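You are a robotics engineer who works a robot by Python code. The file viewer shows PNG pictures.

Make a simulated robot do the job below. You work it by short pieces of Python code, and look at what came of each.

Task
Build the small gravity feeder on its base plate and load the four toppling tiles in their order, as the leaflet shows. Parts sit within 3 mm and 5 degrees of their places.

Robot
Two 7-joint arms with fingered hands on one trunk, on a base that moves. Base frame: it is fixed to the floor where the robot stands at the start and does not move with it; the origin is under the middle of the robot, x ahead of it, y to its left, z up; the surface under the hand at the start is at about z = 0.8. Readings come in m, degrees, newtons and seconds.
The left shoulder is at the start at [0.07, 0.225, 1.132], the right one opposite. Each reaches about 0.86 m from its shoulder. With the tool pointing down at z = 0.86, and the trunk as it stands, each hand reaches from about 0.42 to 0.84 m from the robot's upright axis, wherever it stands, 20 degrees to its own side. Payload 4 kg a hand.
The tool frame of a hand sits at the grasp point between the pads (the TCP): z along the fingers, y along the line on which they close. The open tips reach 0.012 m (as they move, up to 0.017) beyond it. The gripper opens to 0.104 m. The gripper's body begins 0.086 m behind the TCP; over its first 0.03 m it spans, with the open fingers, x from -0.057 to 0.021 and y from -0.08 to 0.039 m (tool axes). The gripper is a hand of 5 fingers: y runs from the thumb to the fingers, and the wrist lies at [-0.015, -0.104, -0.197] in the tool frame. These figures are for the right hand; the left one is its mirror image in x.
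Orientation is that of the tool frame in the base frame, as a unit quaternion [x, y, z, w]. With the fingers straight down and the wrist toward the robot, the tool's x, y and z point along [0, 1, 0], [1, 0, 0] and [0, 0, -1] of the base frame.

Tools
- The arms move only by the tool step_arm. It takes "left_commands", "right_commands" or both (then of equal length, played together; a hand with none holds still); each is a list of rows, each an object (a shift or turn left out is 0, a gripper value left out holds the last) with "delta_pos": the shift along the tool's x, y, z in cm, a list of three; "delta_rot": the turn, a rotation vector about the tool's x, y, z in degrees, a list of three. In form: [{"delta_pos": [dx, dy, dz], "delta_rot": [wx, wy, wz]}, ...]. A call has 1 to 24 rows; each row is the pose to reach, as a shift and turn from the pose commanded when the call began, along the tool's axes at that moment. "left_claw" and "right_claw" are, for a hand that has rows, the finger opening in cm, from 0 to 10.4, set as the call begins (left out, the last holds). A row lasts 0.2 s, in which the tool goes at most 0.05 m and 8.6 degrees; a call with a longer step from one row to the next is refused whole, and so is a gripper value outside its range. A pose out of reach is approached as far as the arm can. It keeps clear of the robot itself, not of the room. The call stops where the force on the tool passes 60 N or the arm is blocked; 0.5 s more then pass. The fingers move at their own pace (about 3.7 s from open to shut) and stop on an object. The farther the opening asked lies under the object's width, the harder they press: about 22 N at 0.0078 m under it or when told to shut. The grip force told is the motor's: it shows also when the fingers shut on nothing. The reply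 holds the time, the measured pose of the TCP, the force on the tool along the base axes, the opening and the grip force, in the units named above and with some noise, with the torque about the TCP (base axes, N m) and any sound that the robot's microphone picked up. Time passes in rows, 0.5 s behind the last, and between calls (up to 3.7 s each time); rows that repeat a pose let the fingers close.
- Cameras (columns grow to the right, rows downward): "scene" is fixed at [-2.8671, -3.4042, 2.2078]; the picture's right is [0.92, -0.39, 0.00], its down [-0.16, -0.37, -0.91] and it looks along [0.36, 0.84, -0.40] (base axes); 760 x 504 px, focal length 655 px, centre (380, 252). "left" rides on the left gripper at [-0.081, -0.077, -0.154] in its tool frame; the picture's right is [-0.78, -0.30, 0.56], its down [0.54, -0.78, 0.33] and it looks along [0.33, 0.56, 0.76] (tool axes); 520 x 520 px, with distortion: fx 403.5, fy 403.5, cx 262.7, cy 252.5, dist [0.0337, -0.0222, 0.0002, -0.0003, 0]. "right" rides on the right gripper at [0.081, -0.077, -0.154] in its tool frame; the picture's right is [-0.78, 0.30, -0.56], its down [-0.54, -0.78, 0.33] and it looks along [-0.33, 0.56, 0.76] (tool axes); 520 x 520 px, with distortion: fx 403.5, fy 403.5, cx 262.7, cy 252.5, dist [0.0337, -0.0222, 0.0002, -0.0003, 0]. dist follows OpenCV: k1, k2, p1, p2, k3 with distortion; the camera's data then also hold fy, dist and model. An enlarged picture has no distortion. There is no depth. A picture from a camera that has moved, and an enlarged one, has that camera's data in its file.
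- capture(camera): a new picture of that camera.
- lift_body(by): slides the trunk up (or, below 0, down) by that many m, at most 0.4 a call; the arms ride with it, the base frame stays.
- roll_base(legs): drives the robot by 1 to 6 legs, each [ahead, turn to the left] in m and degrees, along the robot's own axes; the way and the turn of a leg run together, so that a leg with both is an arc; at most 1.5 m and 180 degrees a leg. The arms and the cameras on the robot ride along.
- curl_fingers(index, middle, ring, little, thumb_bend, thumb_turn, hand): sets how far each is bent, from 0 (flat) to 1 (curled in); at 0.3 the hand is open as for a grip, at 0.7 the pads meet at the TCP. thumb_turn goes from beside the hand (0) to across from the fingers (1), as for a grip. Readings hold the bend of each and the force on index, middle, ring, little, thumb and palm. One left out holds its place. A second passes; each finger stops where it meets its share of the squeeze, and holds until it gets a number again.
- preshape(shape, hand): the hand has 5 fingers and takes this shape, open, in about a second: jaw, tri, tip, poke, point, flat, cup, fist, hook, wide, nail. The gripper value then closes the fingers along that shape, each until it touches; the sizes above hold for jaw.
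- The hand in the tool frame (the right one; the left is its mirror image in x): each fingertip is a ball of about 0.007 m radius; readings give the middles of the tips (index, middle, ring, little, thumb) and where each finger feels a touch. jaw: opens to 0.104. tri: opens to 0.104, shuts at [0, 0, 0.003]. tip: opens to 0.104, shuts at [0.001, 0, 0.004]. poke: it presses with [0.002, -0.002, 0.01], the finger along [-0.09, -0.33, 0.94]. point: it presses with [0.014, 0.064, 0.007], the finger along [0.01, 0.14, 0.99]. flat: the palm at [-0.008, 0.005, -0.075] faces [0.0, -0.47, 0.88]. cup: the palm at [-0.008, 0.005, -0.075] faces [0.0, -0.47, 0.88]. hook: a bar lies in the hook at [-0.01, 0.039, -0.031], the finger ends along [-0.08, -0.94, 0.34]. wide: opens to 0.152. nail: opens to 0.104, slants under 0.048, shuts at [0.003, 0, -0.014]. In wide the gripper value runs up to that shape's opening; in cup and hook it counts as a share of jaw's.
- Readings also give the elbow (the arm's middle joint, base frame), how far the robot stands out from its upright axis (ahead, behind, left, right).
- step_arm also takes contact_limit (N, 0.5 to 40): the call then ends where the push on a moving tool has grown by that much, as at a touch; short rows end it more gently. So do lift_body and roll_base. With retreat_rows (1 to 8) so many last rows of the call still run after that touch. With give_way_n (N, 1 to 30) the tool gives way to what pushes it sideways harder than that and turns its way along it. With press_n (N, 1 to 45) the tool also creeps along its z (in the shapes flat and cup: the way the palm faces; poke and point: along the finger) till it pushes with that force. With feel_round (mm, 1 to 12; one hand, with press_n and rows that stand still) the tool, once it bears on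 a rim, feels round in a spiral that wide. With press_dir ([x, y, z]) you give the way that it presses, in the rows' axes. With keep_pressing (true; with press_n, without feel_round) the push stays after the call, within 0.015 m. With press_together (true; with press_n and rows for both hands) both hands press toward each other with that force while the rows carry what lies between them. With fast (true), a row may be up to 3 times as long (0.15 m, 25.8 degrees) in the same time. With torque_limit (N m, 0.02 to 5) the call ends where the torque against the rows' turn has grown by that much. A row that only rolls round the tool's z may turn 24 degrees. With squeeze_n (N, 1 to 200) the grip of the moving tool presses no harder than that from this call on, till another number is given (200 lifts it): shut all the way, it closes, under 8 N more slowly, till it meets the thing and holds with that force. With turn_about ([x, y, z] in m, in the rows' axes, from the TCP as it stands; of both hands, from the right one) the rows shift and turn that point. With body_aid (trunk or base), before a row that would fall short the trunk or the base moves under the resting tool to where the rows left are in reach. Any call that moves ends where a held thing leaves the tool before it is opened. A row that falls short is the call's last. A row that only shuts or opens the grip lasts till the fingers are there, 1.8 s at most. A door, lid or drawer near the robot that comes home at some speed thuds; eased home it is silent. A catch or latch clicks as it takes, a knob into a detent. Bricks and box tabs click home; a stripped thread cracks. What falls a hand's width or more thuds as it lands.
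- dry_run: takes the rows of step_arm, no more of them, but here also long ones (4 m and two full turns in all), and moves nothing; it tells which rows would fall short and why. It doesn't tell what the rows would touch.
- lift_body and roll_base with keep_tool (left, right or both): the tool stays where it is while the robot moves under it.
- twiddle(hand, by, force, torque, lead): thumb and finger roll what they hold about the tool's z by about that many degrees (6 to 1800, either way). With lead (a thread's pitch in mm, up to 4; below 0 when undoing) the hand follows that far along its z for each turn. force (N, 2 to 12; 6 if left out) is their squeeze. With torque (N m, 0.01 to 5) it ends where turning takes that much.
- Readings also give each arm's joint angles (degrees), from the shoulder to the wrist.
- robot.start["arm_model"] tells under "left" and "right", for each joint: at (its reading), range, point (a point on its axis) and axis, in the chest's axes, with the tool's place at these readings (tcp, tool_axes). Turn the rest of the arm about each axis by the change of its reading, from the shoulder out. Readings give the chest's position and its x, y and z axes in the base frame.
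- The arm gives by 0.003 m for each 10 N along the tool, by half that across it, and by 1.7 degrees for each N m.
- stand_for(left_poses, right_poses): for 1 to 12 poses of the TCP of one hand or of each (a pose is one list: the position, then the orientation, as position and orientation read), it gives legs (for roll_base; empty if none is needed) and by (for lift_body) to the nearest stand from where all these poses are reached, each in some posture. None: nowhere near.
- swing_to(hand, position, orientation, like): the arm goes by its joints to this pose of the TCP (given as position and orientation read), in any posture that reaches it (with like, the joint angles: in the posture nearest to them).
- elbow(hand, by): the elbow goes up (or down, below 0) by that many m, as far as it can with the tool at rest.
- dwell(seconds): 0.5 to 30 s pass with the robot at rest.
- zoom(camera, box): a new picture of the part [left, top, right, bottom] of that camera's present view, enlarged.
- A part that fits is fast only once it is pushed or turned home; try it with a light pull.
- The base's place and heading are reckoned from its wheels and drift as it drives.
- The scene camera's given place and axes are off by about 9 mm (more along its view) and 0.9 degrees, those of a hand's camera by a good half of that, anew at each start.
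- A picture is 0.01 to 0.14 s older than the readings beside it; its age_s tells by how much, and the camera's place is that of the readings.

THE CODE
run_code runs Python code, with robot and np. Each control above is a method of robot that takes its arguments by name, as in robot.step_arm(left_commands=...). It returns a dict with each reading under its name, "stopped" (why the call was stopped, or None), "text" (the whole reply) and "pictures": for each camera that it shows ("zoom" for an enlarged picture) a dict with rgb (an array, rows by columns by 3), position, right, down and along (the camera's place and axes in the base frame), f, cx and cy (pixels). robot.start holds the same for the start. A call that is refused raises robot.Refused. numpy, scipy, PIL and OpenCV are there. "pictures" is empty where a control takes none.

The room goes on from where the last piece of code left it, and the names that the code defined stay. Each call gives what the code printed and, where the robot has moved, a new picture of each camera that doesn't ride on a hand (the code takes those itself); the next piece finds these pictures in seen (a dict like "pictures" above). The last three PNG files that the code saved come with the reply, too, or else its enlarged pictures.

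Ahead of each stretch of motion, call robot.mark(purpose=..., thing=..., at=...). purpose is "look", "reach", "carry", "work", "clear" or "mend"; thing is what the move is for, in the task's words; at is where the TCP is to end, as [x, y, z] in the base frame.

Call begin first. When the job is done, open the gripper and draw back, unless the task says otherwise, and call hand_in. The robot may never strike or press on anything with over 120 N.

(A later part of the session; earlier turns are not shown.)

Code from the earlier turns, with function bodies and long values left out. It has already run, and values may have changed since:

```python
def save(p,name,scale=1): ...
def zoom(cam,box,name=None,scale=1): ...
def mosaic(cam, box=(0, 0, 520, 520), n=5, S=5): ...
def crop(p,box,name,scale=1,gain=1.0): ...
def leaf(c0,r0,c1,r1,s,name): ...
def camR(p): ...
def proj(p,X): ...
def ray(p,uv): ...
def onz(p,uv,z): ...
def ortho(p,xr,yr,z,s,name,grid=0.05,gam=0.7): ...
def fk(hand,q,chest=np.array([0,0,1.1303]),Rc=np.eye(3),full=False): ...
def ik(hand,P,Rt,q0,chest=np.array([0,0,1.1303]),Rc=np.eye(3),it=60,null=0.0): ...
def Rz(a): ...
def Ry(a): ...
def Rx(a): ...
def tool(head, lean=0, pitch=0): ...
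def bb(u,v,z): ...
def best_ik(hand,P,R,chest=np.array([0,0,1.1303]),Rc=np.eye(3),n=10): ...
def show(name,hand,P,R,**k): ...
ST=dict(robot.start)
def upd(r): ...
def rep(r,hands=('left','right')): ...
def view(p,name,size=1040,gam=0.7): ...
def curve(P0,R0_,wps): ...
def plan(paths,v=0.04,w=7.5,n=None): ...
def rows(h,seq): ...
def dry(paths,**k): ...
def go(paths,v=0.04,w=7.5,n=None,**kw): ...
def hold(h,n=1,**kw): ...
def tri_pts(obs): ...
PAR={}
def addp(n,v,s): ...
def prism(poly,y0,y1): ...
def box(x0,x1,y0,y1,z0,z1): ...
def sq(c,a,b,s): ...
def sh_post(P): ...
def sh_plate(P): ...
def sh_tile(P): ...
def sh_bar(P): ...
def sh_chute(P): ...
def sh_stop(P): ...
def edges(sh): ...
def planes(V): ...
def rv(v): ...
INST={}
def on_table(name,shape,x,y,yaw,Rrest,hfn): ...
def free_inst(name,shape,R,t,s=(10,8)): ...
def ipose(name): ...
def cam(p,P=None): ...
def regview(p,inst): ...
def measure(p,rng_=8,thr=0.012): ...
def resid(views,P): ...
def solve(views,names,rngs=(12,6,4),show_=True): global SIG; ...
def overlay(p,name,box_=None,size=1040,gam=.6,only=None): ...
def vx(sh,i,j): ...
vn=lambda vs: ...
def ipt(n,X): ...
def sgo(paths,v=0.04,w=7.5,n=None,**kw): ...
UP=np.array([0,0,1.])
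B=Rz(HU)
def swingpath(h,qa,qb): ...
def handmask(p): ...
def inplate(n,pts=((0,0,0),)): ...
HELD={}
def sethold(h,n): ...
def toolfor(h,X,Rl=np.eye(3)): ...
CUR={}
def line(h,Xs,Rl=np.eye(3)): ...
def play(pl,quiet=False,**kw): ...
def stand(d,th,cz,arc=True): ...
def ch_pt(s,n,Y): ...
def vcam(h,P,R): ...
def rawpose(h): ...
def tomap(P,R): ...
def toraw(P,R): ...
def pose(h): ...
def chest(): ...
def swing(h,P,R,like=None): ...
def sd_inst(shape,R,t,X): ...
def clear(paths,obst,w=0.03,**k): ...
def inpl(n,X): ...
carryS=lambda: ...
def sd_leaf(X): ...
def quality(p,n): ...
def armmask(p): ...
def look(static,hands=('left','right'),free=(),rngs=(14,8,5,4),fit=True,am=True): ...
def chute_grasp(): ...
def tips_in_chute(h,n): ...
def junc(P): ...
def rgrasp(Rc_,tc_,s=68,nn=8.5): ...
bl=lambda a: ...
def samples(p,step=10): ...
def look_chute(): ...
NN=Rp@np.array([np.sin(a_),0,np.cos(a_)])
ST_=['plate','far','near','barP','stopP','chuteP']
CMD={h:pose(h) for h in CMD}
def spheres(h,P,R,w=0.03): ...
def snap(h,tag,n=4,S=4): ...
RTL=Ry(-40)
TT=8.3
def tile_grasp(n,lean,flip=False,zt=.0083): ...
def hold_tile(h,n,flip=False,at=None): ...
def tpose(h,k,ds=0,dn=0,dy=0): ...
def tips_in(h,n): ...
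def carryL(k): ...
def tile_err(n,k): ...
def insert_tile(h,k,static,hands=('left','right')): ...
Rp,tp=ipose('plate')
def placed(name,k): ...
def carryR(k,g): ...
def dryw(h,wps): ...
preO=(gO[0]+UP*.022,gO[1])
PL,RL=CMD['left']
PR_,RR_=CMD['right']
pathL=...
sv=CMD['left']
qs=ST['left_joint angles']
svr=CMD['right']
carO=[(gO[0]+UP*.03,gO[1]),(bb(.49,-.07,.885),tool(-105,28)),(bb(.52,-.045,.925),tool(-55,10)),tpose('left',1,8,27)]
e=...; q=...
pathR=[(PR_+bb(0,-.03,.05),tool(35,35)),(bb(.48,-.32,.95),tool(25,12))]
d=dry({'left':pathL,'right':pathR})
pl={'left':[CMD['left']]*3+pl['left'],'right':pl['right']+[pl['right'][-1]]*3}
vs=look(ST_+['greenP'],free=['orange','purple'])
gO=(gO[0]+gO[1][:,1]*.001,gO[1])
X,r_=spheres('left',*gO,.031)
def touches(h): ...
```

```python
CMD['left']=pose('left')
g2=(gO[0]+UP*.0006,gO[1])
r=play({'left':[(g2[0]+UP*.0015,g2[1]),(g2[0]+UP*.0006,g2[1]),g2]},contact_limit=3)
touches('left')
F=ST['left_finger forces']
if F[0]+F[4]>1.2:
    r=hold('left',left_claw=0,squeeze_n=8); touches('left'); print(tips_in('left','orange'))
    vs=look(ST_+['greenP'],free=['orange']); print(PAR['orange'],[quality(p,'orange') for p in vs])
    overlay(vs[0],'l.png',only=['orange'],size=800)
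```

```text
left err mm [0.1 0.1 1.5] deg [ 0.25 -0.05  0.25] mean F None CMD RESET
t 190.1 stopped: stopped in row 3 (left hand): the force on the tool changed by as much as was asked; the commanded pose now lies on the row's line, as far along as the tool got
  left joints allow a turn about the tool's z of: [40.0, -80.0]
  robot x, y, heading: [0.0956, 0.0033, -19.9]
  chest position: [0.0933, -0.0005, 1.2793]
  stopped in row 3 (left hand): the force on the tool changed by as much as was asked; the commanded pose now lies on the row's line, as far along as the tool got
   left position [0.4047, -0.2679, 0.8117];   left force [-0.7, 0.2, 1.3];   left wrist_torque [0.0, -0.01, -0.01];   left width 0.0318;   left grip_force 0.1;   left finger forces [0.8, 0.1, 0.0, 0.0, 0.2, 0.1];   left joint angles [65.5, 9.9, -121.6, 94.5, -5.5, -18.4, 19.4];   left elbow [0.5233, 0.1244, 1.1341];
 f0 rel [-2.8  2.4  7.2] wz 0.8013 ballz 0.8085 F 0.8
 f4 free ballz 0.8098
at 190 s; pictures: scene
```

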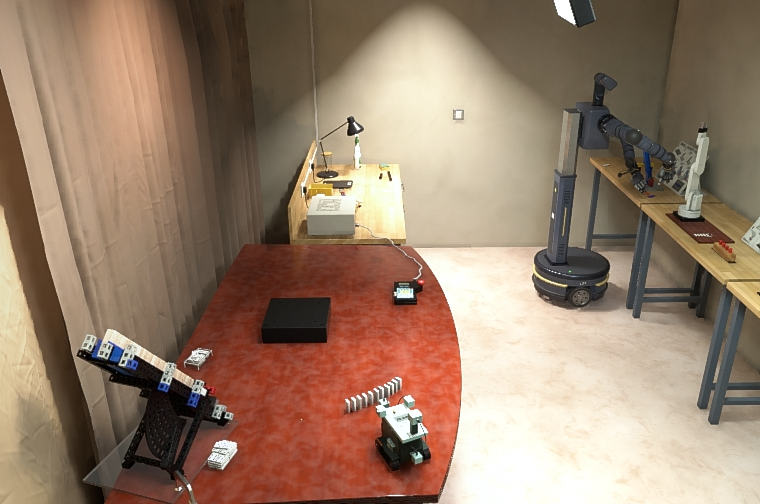

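```python
P,R=CMD['left']; g3=(P-UP*.0009,R)
r=play({'left':[g3,g3]},left_claw=0,squeeze_n=8); touches('left'); print(tips_in('left','orange'))
vs=look(ST_+['greenP'],free=['orange']); print(PAR['orange'],[quality(p,'orange') for p in vs])
overlay(vs[0],'l.png',only=['orange'],size=800)
```

```text
left err mm [-1.4  0.7  0.6] deg [-0.06  0.03 -0.13] mean F None 
t 191.8 stopped: None
  left joints allow a turn about the tool's z of: [40.0, -80.0]
  robot x, y, heading: [0.0956, 0.0033, -19.9]
  chest position: [0.0931, -0.0004, 1.2794]
   left position [0.4033, -0.2672, 0.8114];   left force [0.1, 0.0, 3.8];   left wrist_torque [-0.01, 0.02, -0.01];   left width 0.0186;   left grip_force 7.9;   left finger forces [10.3, 0.0, 0.0, 0.1, 7.2, 0.0];   left joint angles [65.2, 10.0, -121.5, 94.6, -5.7, -18.4, 19.3];   left elbow [0.5267, 0.1243, 1.1323];
 f0 rel [-1.1 -3.4  2. ] wz 0.8061 ballz 0.8083 F 10.3
 f4 rel [-1.9  4.3  1. ] wz 0.8079 ballz 0.8099 F 7.2
[[ 11.5  19.1   4.4]
 [ 11.9 -16.1   6. ]]
view corr [array([ 0.08, -0.07, -0.31,  0.02,  0.03,  0.03]), array([-0.17,  0.22, -0.01,  0.06,  0.05,  0.05])]
[ 411.6095 -277.5152  128.4759] [0.8522727272727273, 0.921875]
at 192 s; pictures: scene, l.png
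```

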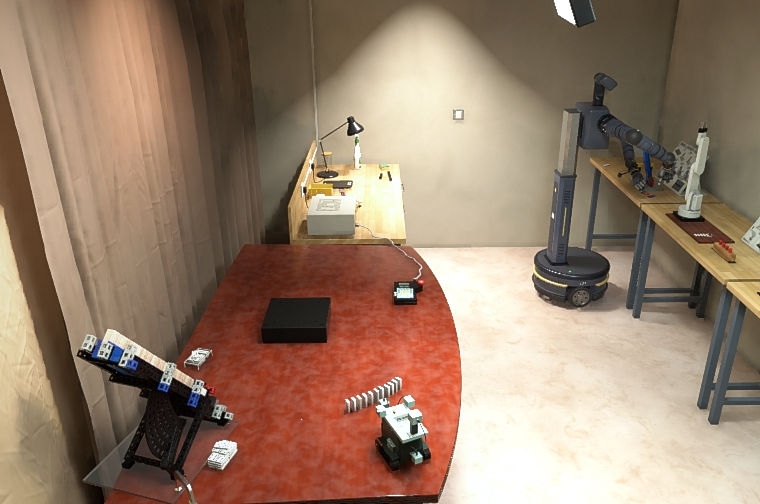

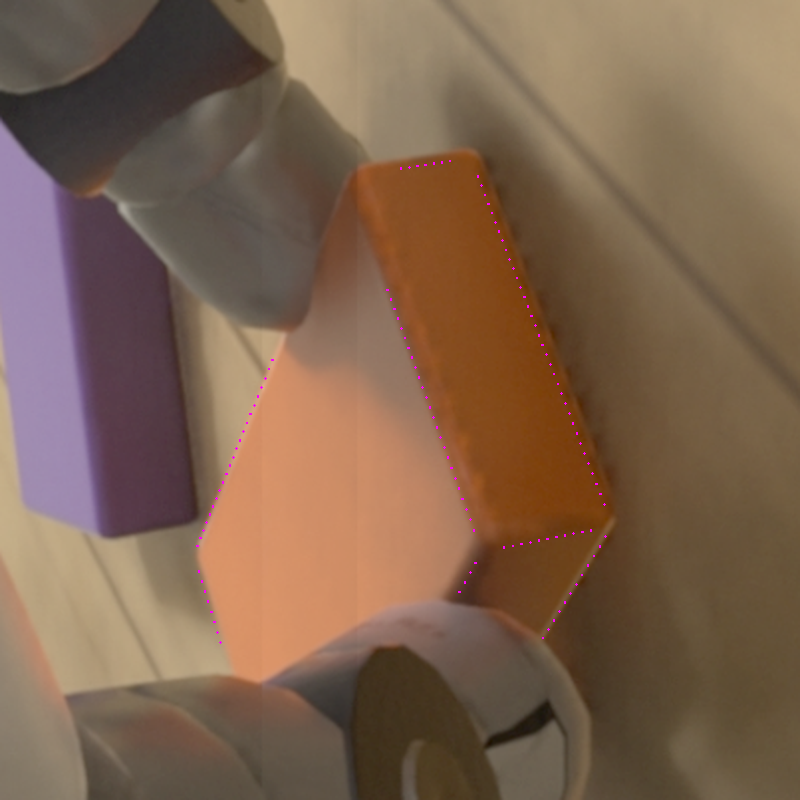

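```python
hold_tile('left','orange',False)
P,R=CMD['left']
robot.mark(purpose='carry',thing='orange tile',at=tpose('left',1)[0].tolist())
r=play({'left':[(P+UP*d,R) for d in (.003,.009,.017,.024,.028)]}); touches('left')
vs=look(ST_+['greenP']); n=CUR['left']; print(PAR[n].round(2),[quality(p,n) for p in vs],tips_in('left',n))
overlay(vs[0],'l.png',only=[n],size=800); overlay(vs[1],'r.png',only=[n],size=800)
```

```text
left err mm [-0.3 -0.1  0.3] deg [-0.1   0.05 -0.04] mean F None 
t 193.2 stopped: None
  left joints allow a turn about the tool's z of: [40.0, -110.0]
  robot x, y, heading: [0.0956, 0.0033, -19.9]
  chest position: [0.0933, -0.0007, 1.2793]
   left position [0.4044, -0.268, 0.8391];   left force [0.0, -0.3, -0.3];   left wrist_torque [0.01, -0.01, -0.02];   left width 0.0191;   left grip_force 3.6;   left finger forces [3.3, 0.0, 0.0, 0.0, 3.2, 0.1];   left joint angles [69.8, 10.2, -122.1, 99.1, -2.1, -20.5, 19.5];   left elbow [0.5371, 0.1278, 1.1587];
 f0 rel [-0.4 -4.4  0. ] wz 0.8358 ballz 0.8361 F 3.3
 f4 rel [-0.9  6.6  0.3] wz 0.8362 ballz 0.8370 F 3.2
view corr [array([-0.18, -0.54,  0.78, -0.1 , -0.01, -0.04]), array([-0.13,  0.21, -0.04,  0.06,  0.03,  0.07])]
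[ 0.51  0.06 -1.65  0.91  1.66  2.37] [0.7456140350877193, 0.8947368421052632] [[ 11.6  16.7   5.2]
 [ 10.3 -18.2   6.7]]
at 193 s; pictures: scene, l.png, r.png
```

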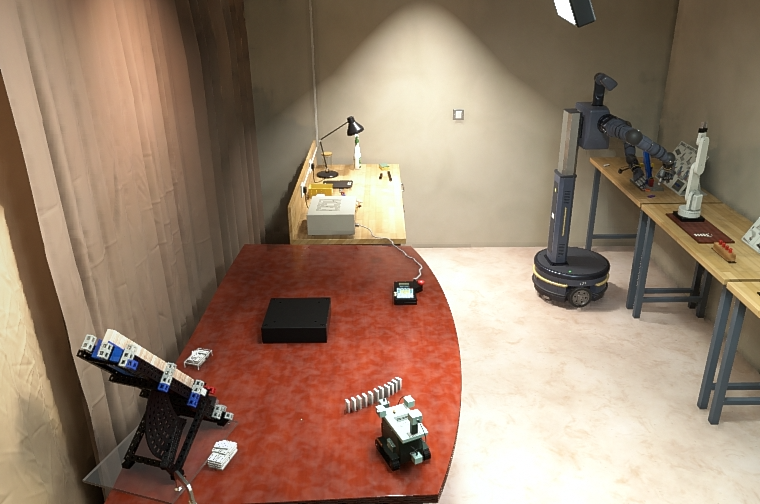

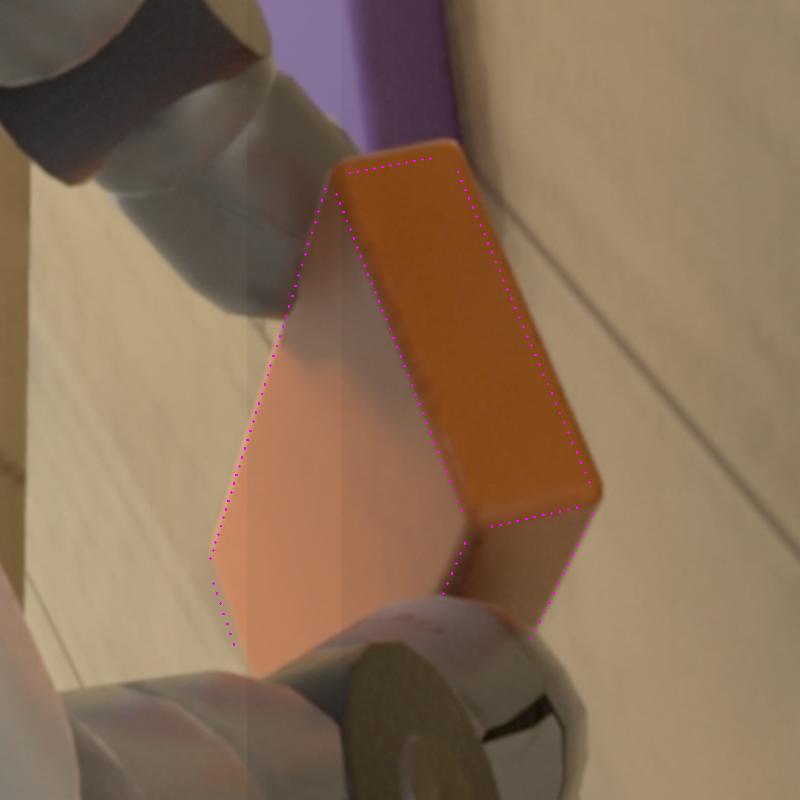

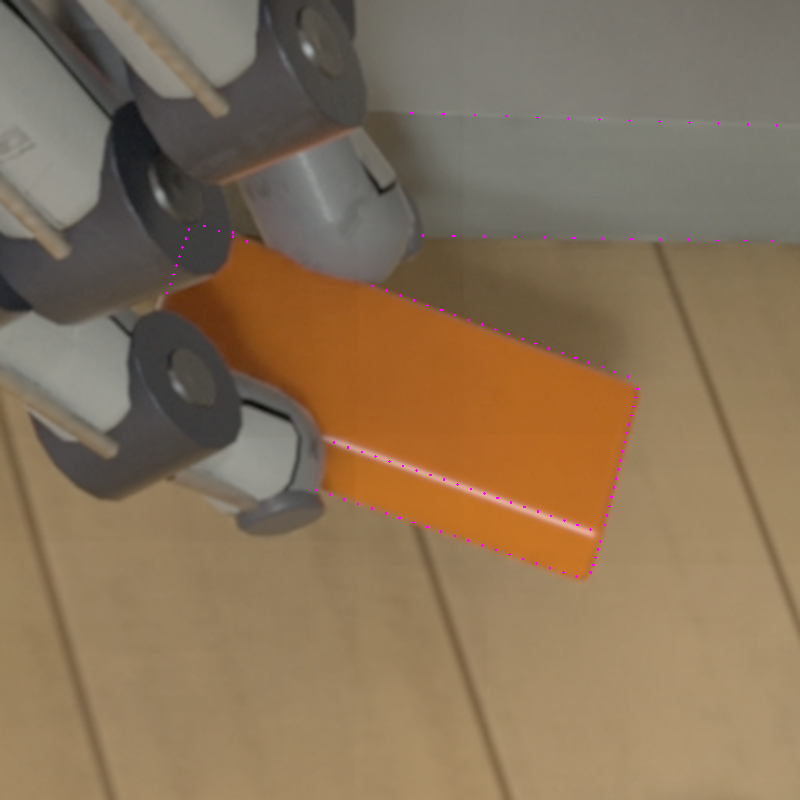

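```python
solve(vs,vn(vs)+[n],rngs=(24,18,12,8,5,4)); print([quality(p,n) for p in vs],tips_in('left',n)); sethold('left',n); H0=HELD['left']; vs0=vs
overlay(vs[0],'l0.png',only=[n],size=700)
carO=[(bb(.49,-.07,.89),tool(-108,28)),(bb(.53,-.02,.935),tool(-52,10)),tpose('left',1,8,27)]
clear({'left':carO},ST_+['purple','greenP'],w=.02,v=.03)
dry({'left':carO},v=.03);
```

```text
v88 [-0.06 -0.69  0.74 -0.1  -0.01 -0.02] +- [0.25 0.34 0.26 0.07 0.07 0.07]
v89 [-0.16  0.24 -0.04  0.06  0.04  0.06] +- [0.34 0.35 0.36 0.06 0.05 0.05]
l_43 [ 0.3  -0.01 -1.8   1.53  1.47  1.68] +- [0.16 0.22 0.14 0.27 0.44 0.34]
[0.7844827586206896, 0.9107142857142857] [[ 11.4  16.6   5.5]
 [ 10.5 -18.3   6.6]]
left 19 rows {'table': (28.5, 0, 29), 'plate': (29.4, 0, 2), 'stopP': (18.4, 18, 29), 'chuteP': (9.9, 18, 29), 'purple': (32.6, 0, 33), 'greenP': (8.0, 18, 29)} q [ 62.  11. -92. 102.  24. -91.  86.]
19 rows: every row is in reach
left fingertips at the last pose, as now bent (base frame): [[0.532, -0.217, 0.908], [0.515, -0.205, 0.968], [0.519, -0.189, 0.976], [0.524, -0.179, 0.982], [0.5, -0.203, 0.908]]
at 193 s; pictures: scene, l0.png
```

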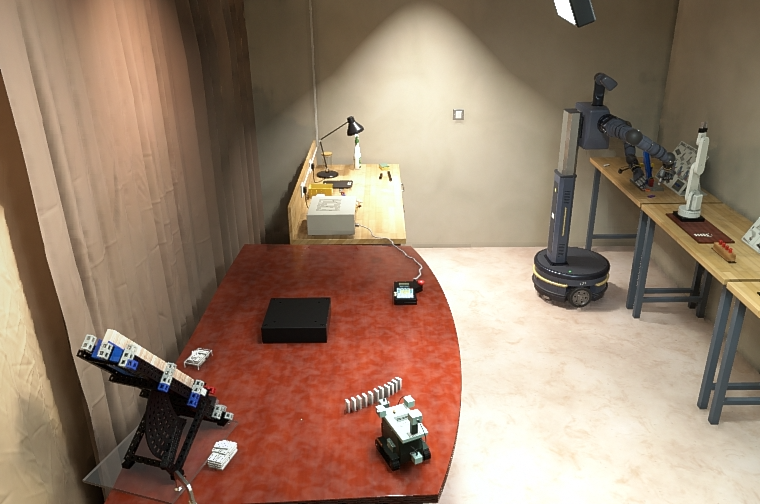

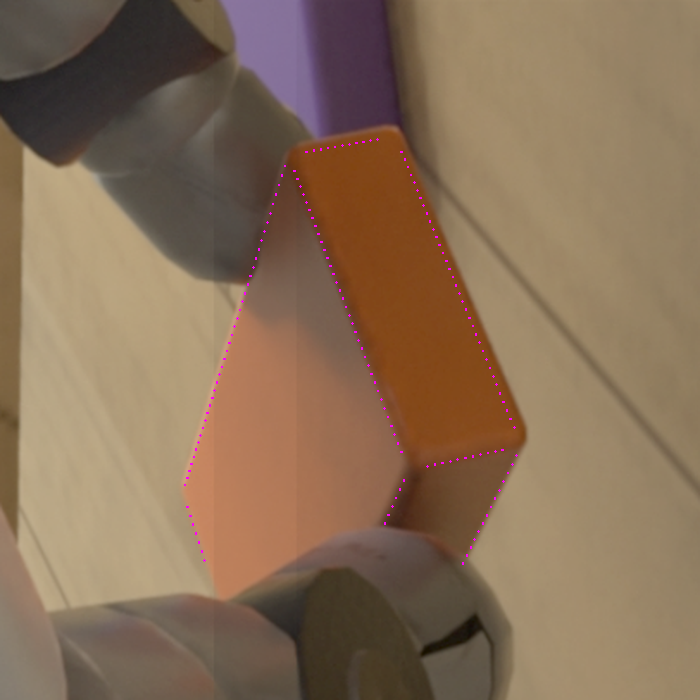

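```python
r=sgo({'left':carO},v=.03); touches('left')
vs=look(ST_+['greenP']); n=CUR['left']; print(PAR[n].round(2),[quality(p,n) for p in vs],tips_in('left',n))
tile_err(n,1)
overlay(vs[0],'l.png',only=[n,'greenP'],size=900); view(vs[1],'r.png')
```

```text
left err mm [-0.2 -0.6 -1.6] deg [-0.24 -0.05 -0.11] mean F None 
t 197.3 stopped: None
  left joints allow a turn about the tool's z of: [210.0, -100.0]
  robot x, y, heading: [0.0956, 0.0033, -19.9]
  chest position: [0.0933, -0.0006, 1.2791]
   left position [0.5156, -0.2108, 0.9104];   left force [0.6, 0.2, 0.1];   left wrist_torque [0.03, -0.01, 0.03];   left width 0.0183;   left grip_force 4.0;   left finger forces [3.5, 0.0, 0.0, 0.0, 3.5, 0.0];   left joint angles [61.7, 10.4, -92.1, 102.1, 23.6, -90.6, 86.4];   left elbow [0.5197, 0.1297, 1.1215];
 f0 rel [ 0.  -6.   0.9] wz 0.9068 ballz 0.9078 F 3.5
 f4 rel [-1.7  5.9  1.1] wz 0.9059 ballz 0.9071 F 3.5
view corr [array([ 0.03, -0.55,  0.02,  0.02,  0.16,  0.  ]), array([-0.33,  0.1 ,  0.07,  0.06,  0.05,  0.07])]
[ 0.98  0.7  -1.73  1.39 -1.35 -1.18] [0.9658119658119658, 0] [[ 12.   16.2   5.7]
 [ 10.6 -18.8   6.4]]
l_44 (ds,n,Y) inner [ 8.1  25.12  1.19] outer [ 6.57 73.48  0.06] rot [-0.23  1.81 -1.34]
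at 197 s; pictures: scene, l.png, r.png
```

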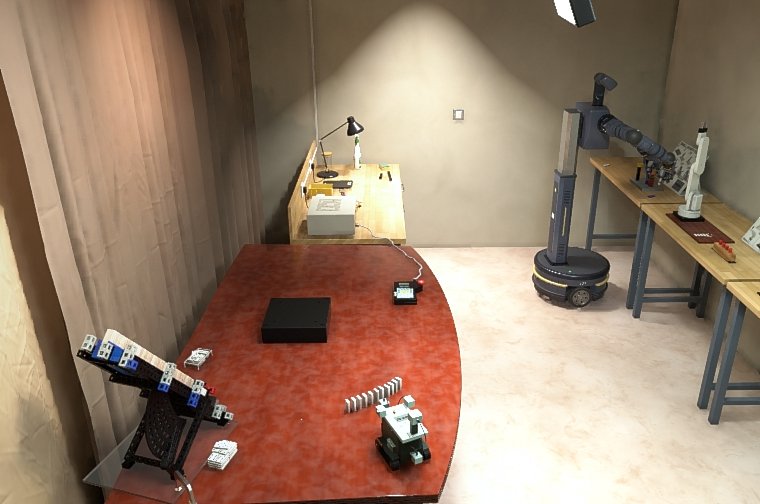

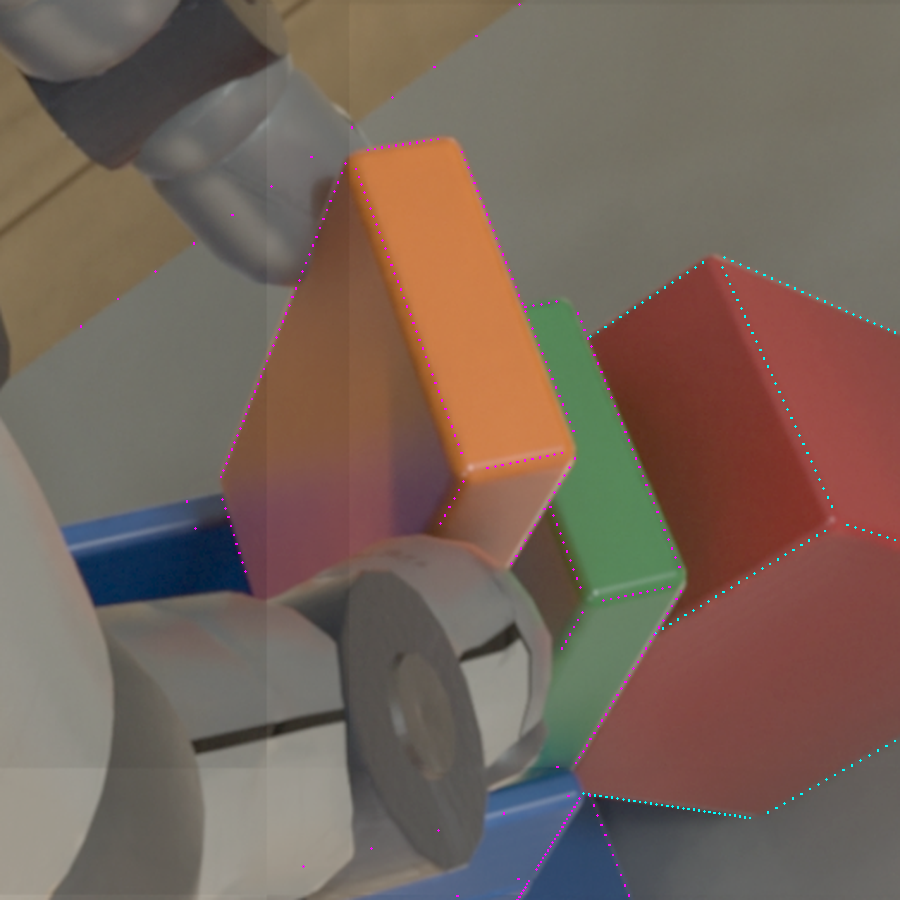

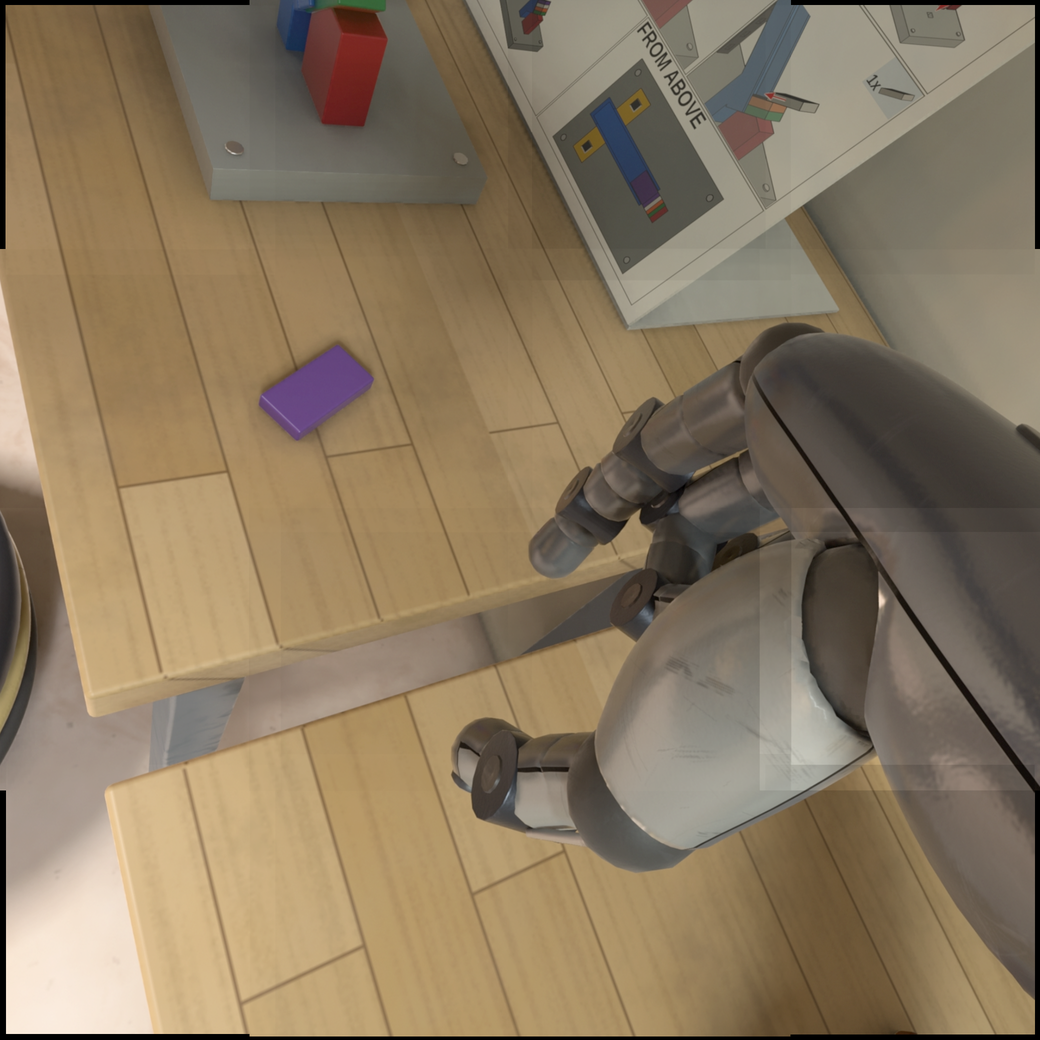

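```python
vs,ok=insert_tile('left',1,ST_+['greenP'],hands=('left',)); n=CUR['left']; print(ok,quality(vs[0],n),tips_in('left',n)); touches('left')
overlay(vs[0],'l.png',only=[n,'greenP'],size=900)
```

```text
view corr [array([-0.66, -0.51,  0.61,  0.01,  0.19,  0.  ])]
l_45 (ds,n,Y) inner [ 4.46 20.33 -1.2 ] outer [ 4.33 68.72 -0.16] rot [-1.06  0.15  1.23]
left err mm [ 0.9 -1.3 -0.9] deg [-0.1   0.17 -0.26] mean F None 
t 199.9 stopped: None
  left joints allow a turn about the tool's z of: [70.0, -100.0]
  robot x, y, heading: [0.0956, 0.0033, -19.9]
  chest position: [0.0933, -0.0007, 1.2791]
   left position [0.522, -0.1977, 0.8898];   left force [-0.1, 0.4, 0.1];   left wrist_torque [-0.02, 0.01, 0.01];   left width 0.0198;   left grip_force 3.4;   left finger forces [3.5, 0.1, 0.0, 0.0, 3.3, 0.1];   left joint angles [59.1, 13.9, -92.9, 103.0, 20.3, -87.1, 88.1];   left elbow [0.5191, 0.1499, 1.1116];
view corr [array([-1.34, -0.31,  0.03,  0.06,  0.22, -0.01])]
l_46 (ds,n,Y) inner [-0.08 -1.26 -2.18] outer [-0.95 47.07  0.28] rot [0.25 1.04 2.91]
True 0.5068493150684932 [[ 15.4  17.4   7.1]
 [ 13.5 -17.7   5.9]]
 f0 rel [-1.1 -4.9  1.3] wz 0.8859 ballz 0.8874 F 3.5
 f4 rel [-0.1  5.4  1.6] wz 0.8848 ballz 0.8863 F 3.3
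at 200 s; pictures: scene, l.png
```

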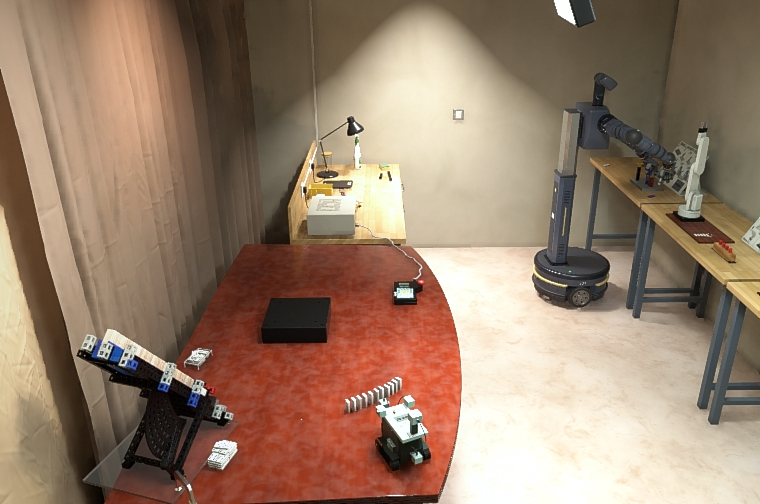

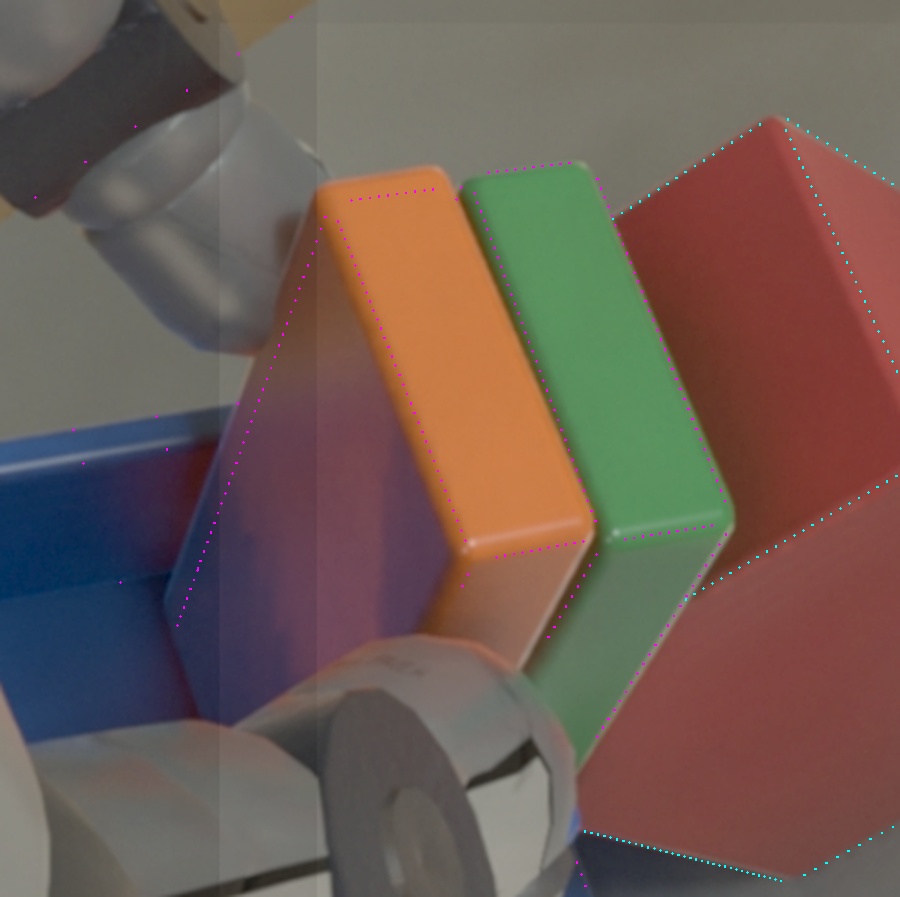

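```python
def refit(vs,h,k,starts=((0,2,0),(0,4,0),(0,1,.7),(0,2,-.7))):
    n=CUR[h]; best=None
    for ds,dn,dy in starts:
        free_inst(n,sh_tile,Rp@RTL,ipt('plate',ch_pt(-.8+TT*(k+.5)+ds,24.2+dn,dy)),(4,4))
        solve(vs,vn(vs)+[n],rngs=(14,8,5,4),show_=False); q=quality(vs[0],n); print(round(q,2),end=' '); tile_err(n,k)
        if best is None or q>best[0]: best=(q,ipose(n))
    free_inst(n,sh_tile,*best[1],(4,4)); solve(vs,vn(vs)+[n],rngs=(4,),show_=False); sethold(h,n); return n
n=refit(vs,'left',1); print(tips_in('left',n))
overlay(vs[0],'l.png',only=[n,'greenP'],size=900)
```

```text
0.95 l_46 (ds,n,Y) inner [ 0.81  0.07 -0.66] outer [-0.28 48.44  0.66] rot [1.31 1.31 1.54]
0.94 l_46 (ds,n,Y) inner [ 1.15  0.55 -1.16] outer [-0.07 48.91  0.39] rot [1.28 1.46 1.81]
0.97 l_46 (ds,n,Y) inner [ 0.16 -0.53  0.15] outer [-0.54 47.86  0.95] rot [1.81 0.84 0.94]
0.98 l_46 (ds,n,Y) inner [ 0.2  -0.44  0.08] outer [-0.51 47.95  0.9 ] rot [1.79 0.86 0.96]
[[ 14.2  16.5   6.3]
 [ 13.5 -18.7   6.2]]
at 200 s; pictures: l.png
```

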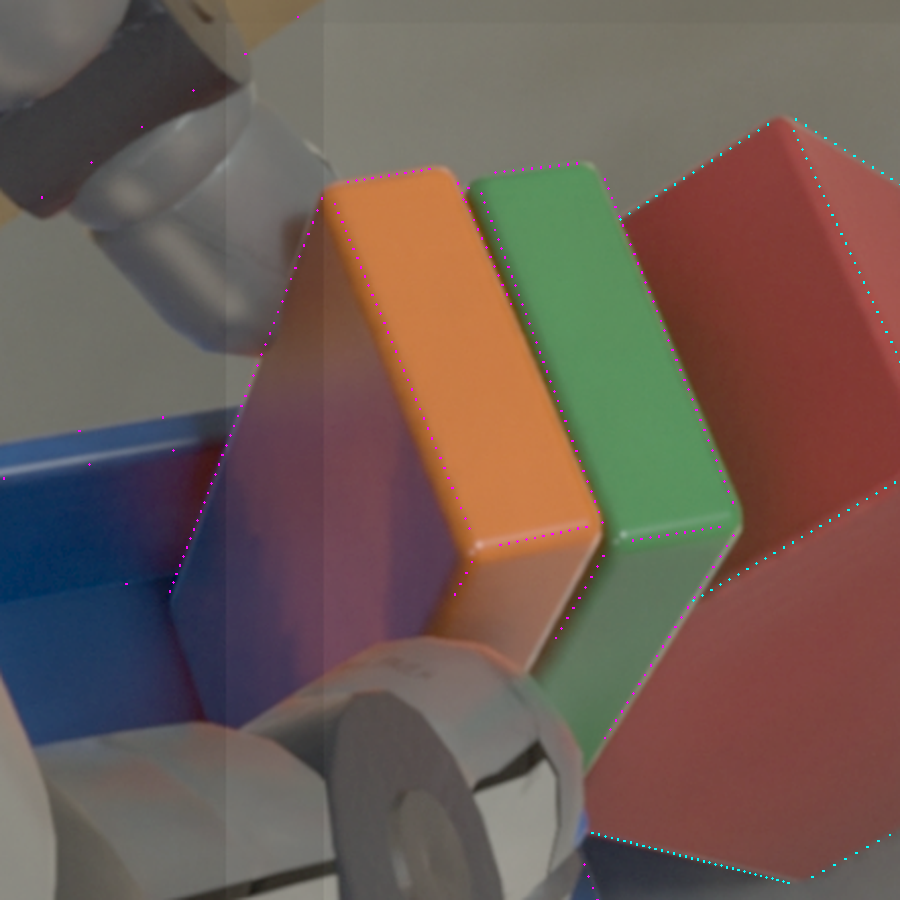

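```python
P,R=CMD['left']
robot.mark(purpose='clear',thing='orange tile',at=(P+UP*.025+NN*.02).tolist())
r=play({'left':[(P,R)]*4},left_claw=3.8); touches('left')
HELD.clear(); placed('orangeP',1)
vs=look(ST_,hands=('left',),free=['greenP','orangeP'])
for k,n in enumerate(['greenP','orangeP']): print(round(quality(vs[0],n),2),end=' '); tile_err(n,k)
overlay(vs[0],'l.png',only=['orangeP','greenP'],size=900)
gW=tile_grasp('white',42,True,.0078); preW=(gW[0]+UP*.022,gW[1])
pathW=[(P+UP*.025+NN*.02,R),(bb(.47,.02,.935),tool(-32,5)),(bb(.425,.15,.905),tool(-50,15)),(bb(.42,.42,.88),tool(-76,35)),(gW[0]+bb(0,-.015,.04),gW[1]),preW]
clear({'left':pathW},ST_+['greenP','orangeP','white'],w=.04); dry({'left':pathW});
```

```text
left err mm [ 0.7 -1.4 -0.9] deg [-0.1   0.17 -0.26] mean F [-0.08, -0.12, 0.01] 
t 201.8 stopped: None
  left joints allow a turn about the tool's z of: [70.0, -100.0]
  robot x, y, heading: [0.0956, 0.0033, -19.9]
  chest position: [0.0933, -0.0006, 1.2791]
   left position [0.5218, -0.1978, 0.8898];   left force [0.1, -0.5, -0.2];   left wrist_torque [0.0, 0.02, -0.02];   left width 0.0384;   left grip_force 0.0;   left finger forces [0.0, 0.0, 0.1, 0.0, 0.0, 0.0];   left joint angles [59.1, 13.8, -92.9, 103.0, 20.3, -87.1, 88.1];   left elbow [0.5191, 0.1499, 1.1116];
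 f0 free ballz 0.8866
 f4 free ballz 0.8863
view corr [array([-1.54, -0.23, -0.08,  0.07,  0.22, -0.03])]
0.9 greenP (ds,n,Y) inner [ 0.    1.95 -1.18] outer [ 1.25 50.32 -1.92] rot [-2.02 -1.46 -0.91]
1.0 orangeP (ds,n,Y) inner [ 0.24 -0.27 -0.7 ] outer [-0.42 48.13 -0.47] rot [0.96 0.78 0.27]
left 20 rows {'table': (20.2, 19, 0), 'near': (45.3, 7, 3), 'barP': (34.1, 6, 11), 'stopP': (31.0, 0, 2), 'chuteP': (24.3, 0, 13), 'greenP': (11.2, 0, 2), 'orangeP': (8.3, 0, 2), 'white': (17.8, 19, 0)} q [  70.   91. -132.   92. -131.  -29.  144.]
20 rows: every row is in reach
left fingertips at the last pose, as now bent (base frame): [[0.626, 0.334, 0.827], [0.597, 0.363, 0.871], [0.604, 0.367, 0.888], [0.607, 0.368, 0.9], [0.622, 0.388, 0.828]]
at 202 s; pictures: scene, l.png
```

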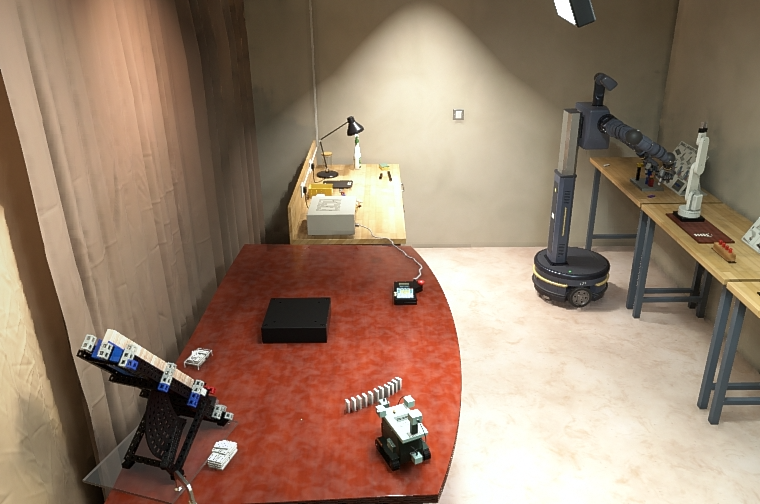

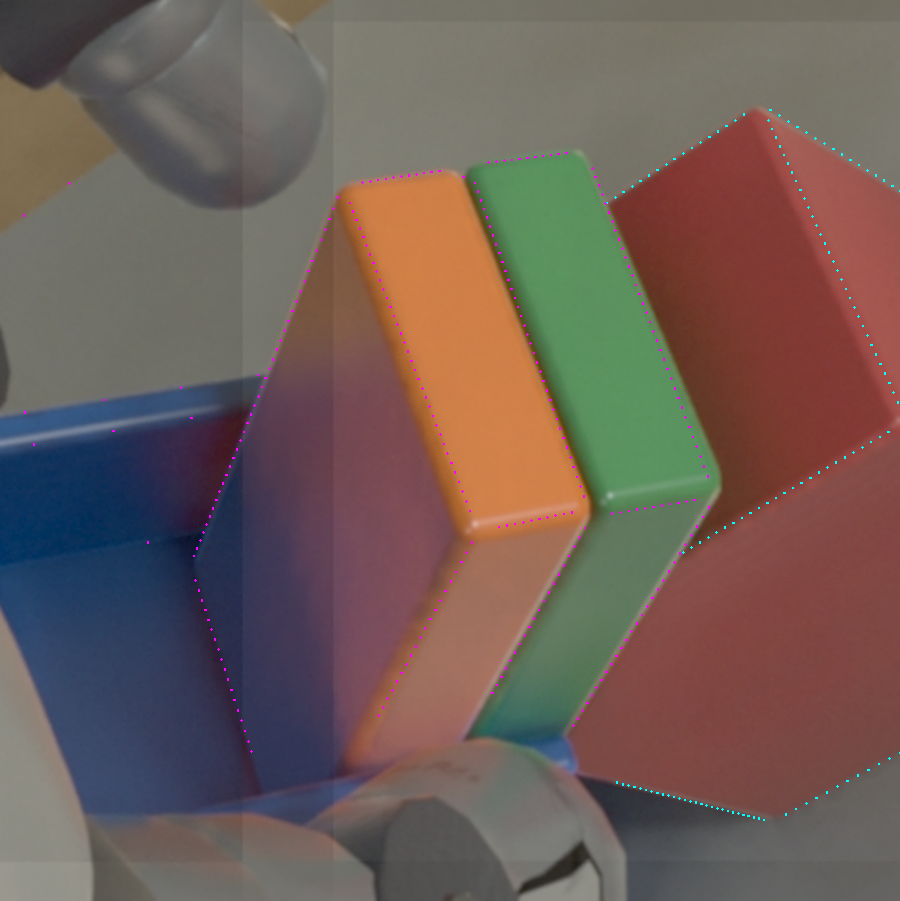

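```python
placed('greenP',0)
robot.mark(purpose='reach',thing='white tile',at=gW[0].tolist())
r=sgo({'left':pathW})
vs=look([],hands=('left',),free=['white'],fit=False)
solve(vs,['white'],rngs=(20,14,8,5,4)); print(quality(vs[0],'white'),tips_in('left','white'))
overlay(vs[0],'l.png')
```

```text
left err mm [ 2.9 -2.4 -2.6] deg [-0.07  0.52 -0.15] mean F None 
t 206.5 stopped: None
  left joints allow a turn about the tool's z of: [10.0, -320.0]
  robot x, y, heading: [0.0956, 0.0033, -19.9]
  chest position: [0.0934, -0.0004, 1.2793]
   left position [0.6214, 0.3593, 0.8296];   left force [0.7, -0.1, -0.2];   left wrist_torque [0.02, -0.01, -0.01];   left width 0.0384;   left grip_force 0.0;   left finger forces [0.0, 0.1, 0.1, 0.1, 0.0, 0.0];   left joint angles [59.0, 90.0, -121.4, 91.9, -130.5, -28.9, 144.4];   left elbow [0.3574, 0.4963, 1.2603];
white [631.49 364.56   4.01] +- [0.13 0.06 0.22]
0.7784431137724551 [[ -8.4 -31.2  23.2]
 [-10.   23.   23.2]]
at 206 s; pictures: scene, l.png
```

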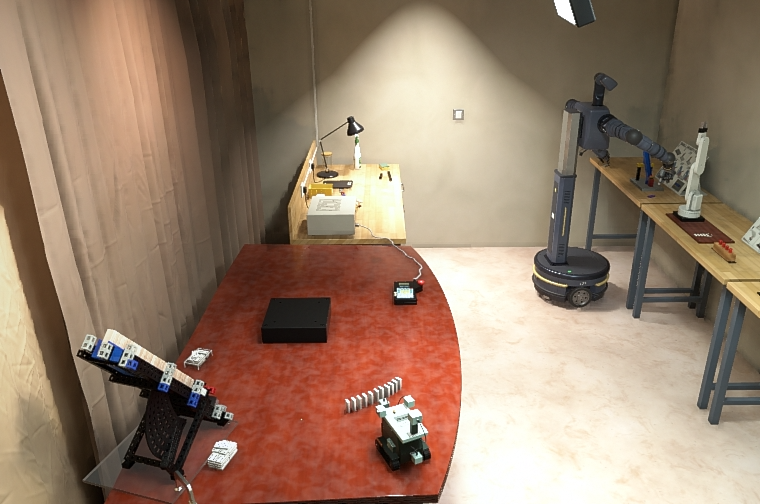

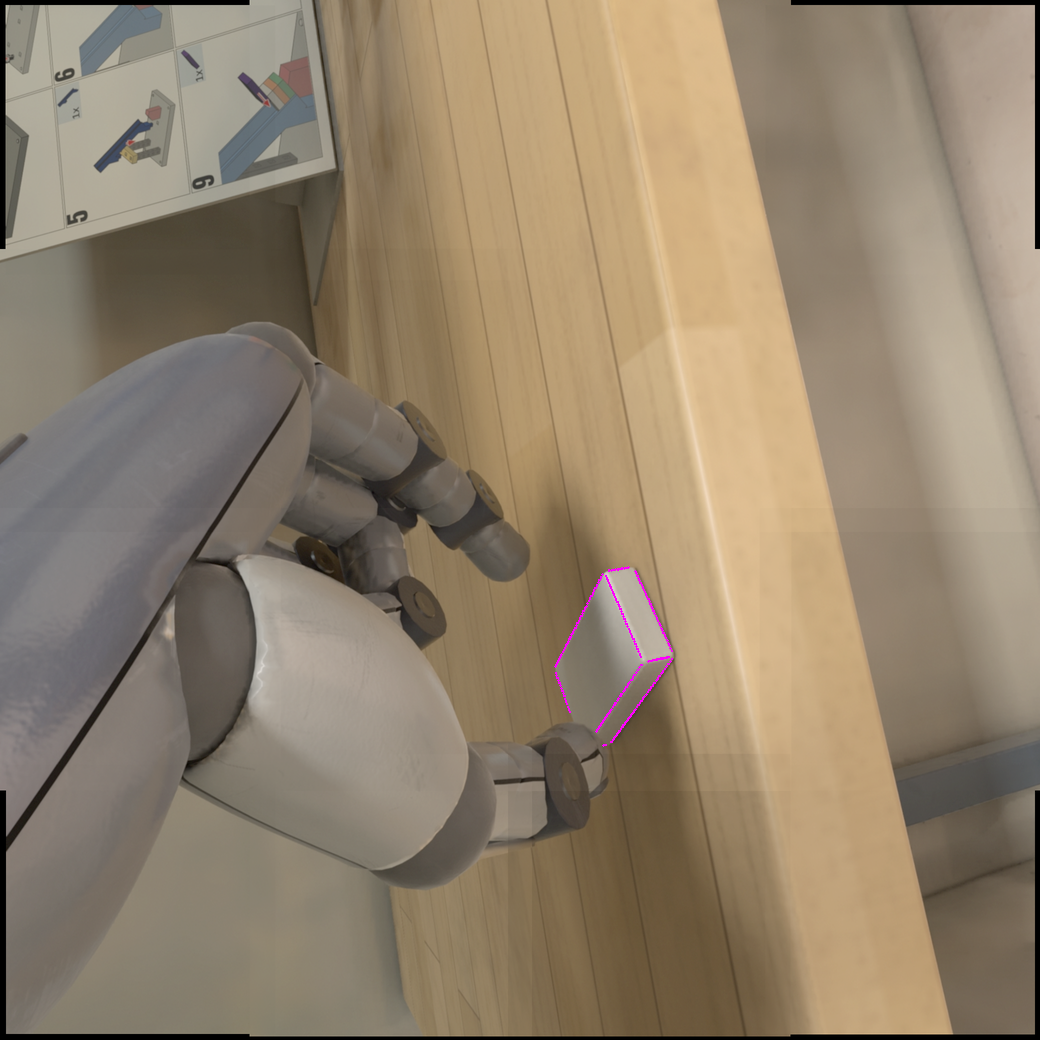

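```python
def pick_tile(n,flip):
    CMD['left']=pose('left')
    g=tile_grasp(n,42,flip,.0082); d0=CMD['left'][0]-g[0]
    seq=[(g[0]+d0*[a,a,0]+UP*d,g[1]) for a,d in ((.5,d0[2]-.003),(.1,d0[2]*.55),(0,.007),(0,.0035),(0,.0018),(0,.0007),(0,0))]
    r=play({'left':seq},left_claw=3.3,contact_limit=3); touches('left'); print(tips_in('left',n))
    F=ST['left_finger forces']; t=tips_in('left',n)
    if F[0]+F[4]<.5 or t[:,2].max()>6.8 or np.abs(t[:,1]).min()<19: return False
    P,R=CMD['left']; g3=(P-UP*(.0008 if F[0]+F[4]<2 else 0),R)
    r=play({'left':[g3]},left_claw=0,squeeze_n=8); touches('left'); print(tips_in('left',n)); return True
ok=pick_tile('white',True); print(ok)
vs=look([],hands=('left',),free=['white'],fit=False)
solve(vs,['white'],rngs=(20,14,8,5,4)); print(quality(vs[0],'white'),tips_in('left','white'))
overlay(vs[0],'l.png',only=['white'],size=700)
```

```text
left err mm [0.9 0.8 0.9] deg [-0.31 -0.1  -0.29] mean F None 
t 208.1 stopped: None
  left joints allow a turn about the tool's z of: [20.0, -360.0]
  robot x, y, heading: [0.0956, 0.0033, -19.9]
  chest position: [0.0934, -0.0004, 1.2793]
   left position [0.6201, 0.364, 0.8115];   left force [0.4, -0.3, -0.1];   left wrist_torque [-0.01, 0.0, 0.01];   left width 0.0344;   left grip_force 0.0;   left finger forces [0.0, 0.0, 0.0, 0.0, 0.2, 0.0];   left joint angles [56.5, 86.8, -122.8, 88.3, -125.4, -32.9, 140.4];   left elbow [0.3679, 0.4929, 1.2482];
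 f0 free ballz 0.8086
 f4 free ballz 0.8093
[[ -9.7 -22.6   4.7]
 [ -9.9  24.7   5.4]]
False
white [631.74 362.9    3.54] +- [0.17 0.09 0.34]
0.8120300751879699 [[ -9.6 -21.    4.7]
 [-10.2  26.3   5.4]]
at 208 s; pictures: scene, l.png
```

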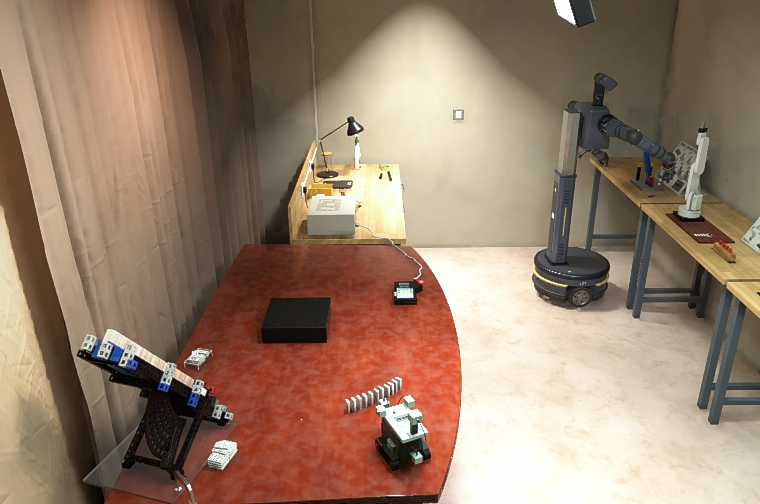

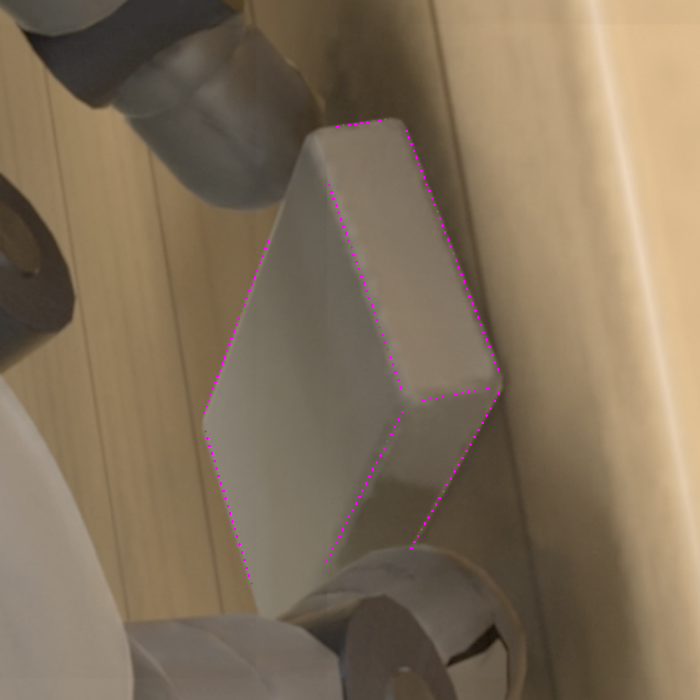

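```python
P,R=CMD['left']; g3=(P-UP*.0008+R[:,1]*.0015-np.array([.0008,0,0]),R)
r=play({'left':[g3,g3]},left_claw=0,squeeze_n=8); touches('left')
vs=look([],hands=('left',),free=['white'],fit=False)
solve(vs,['white'],rngs=(20,14,8,5,4)); print(quality(vs[0],'white'),tips_in('left','white'))
if .0165<ST['left_width']<.022 and min(ST['left_finger forces'][0],ST['left_finger forces'][4])>4:
    hold_tile('left','white',True); P,R=CMD['left']
    robot.mark(purpose='carry',thing='white tile',at=tpose('left',2)[0].tolist())
    r=play({'left':[(P+UP*d,R) for d in (.003,.009,.017,.024,.028)]}); touches('left')
    vs=look([],hands=('left',),fit=False); n=CUR['left']; solve(vs,[n],rngs=(24,14,8,5,4)); sethold('left',n); print(quality(vs[0],n),tips_in('left',n))
    overlay(vs[0],'l.png',only=[n],size=700)
```

```text
left err mm [0.6 1.9 0.7] deg [-0.37 -0.25 -0.44] mean F None 
t 209.0 stopped: None
  left joints allow a turn about the tool's z of: [20.0, -360.0]
  robot x, y, heading: [0.0956, 0.0033, -19.9]
  chest position: [0.0929, -0.0008, 1.2793]
   left position [0.6191, 0.3636, 0.8105];   left force [0.6, -0.3, 4.2];   left wrist_torque [-0.06, -0.01, -0.01];   left width 0.023;   left grip_force 0.9;   left finger forces [3.8, 0.0, 0.0, 0.1, 1.1, 0.0];   left joint angles [56.2, 86.7, -122.8, 88.5, -124.8, -33.1, 139.7];   left elbow [0.3679, 0.4929, 1.2482];
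 f0 rel [-1.3  0.7  6.5] wz 0.8017 ballz 0.8074 F 3.8
 f4 rel [-2.2  2.9  4.3] wz 0.8040 ballz 0.8086 F 1.1
white [634.29 362.87   2.39] +- [0.19 0.12 0.36]
0.8409090909090909 [[-12.8 -17.2   3.5]
 [-13.3  20.6   4.7]]
at 209 s; pictures: scene, 2437_zoom.png, 2438_zoom.png, 2439_zoom.png
```

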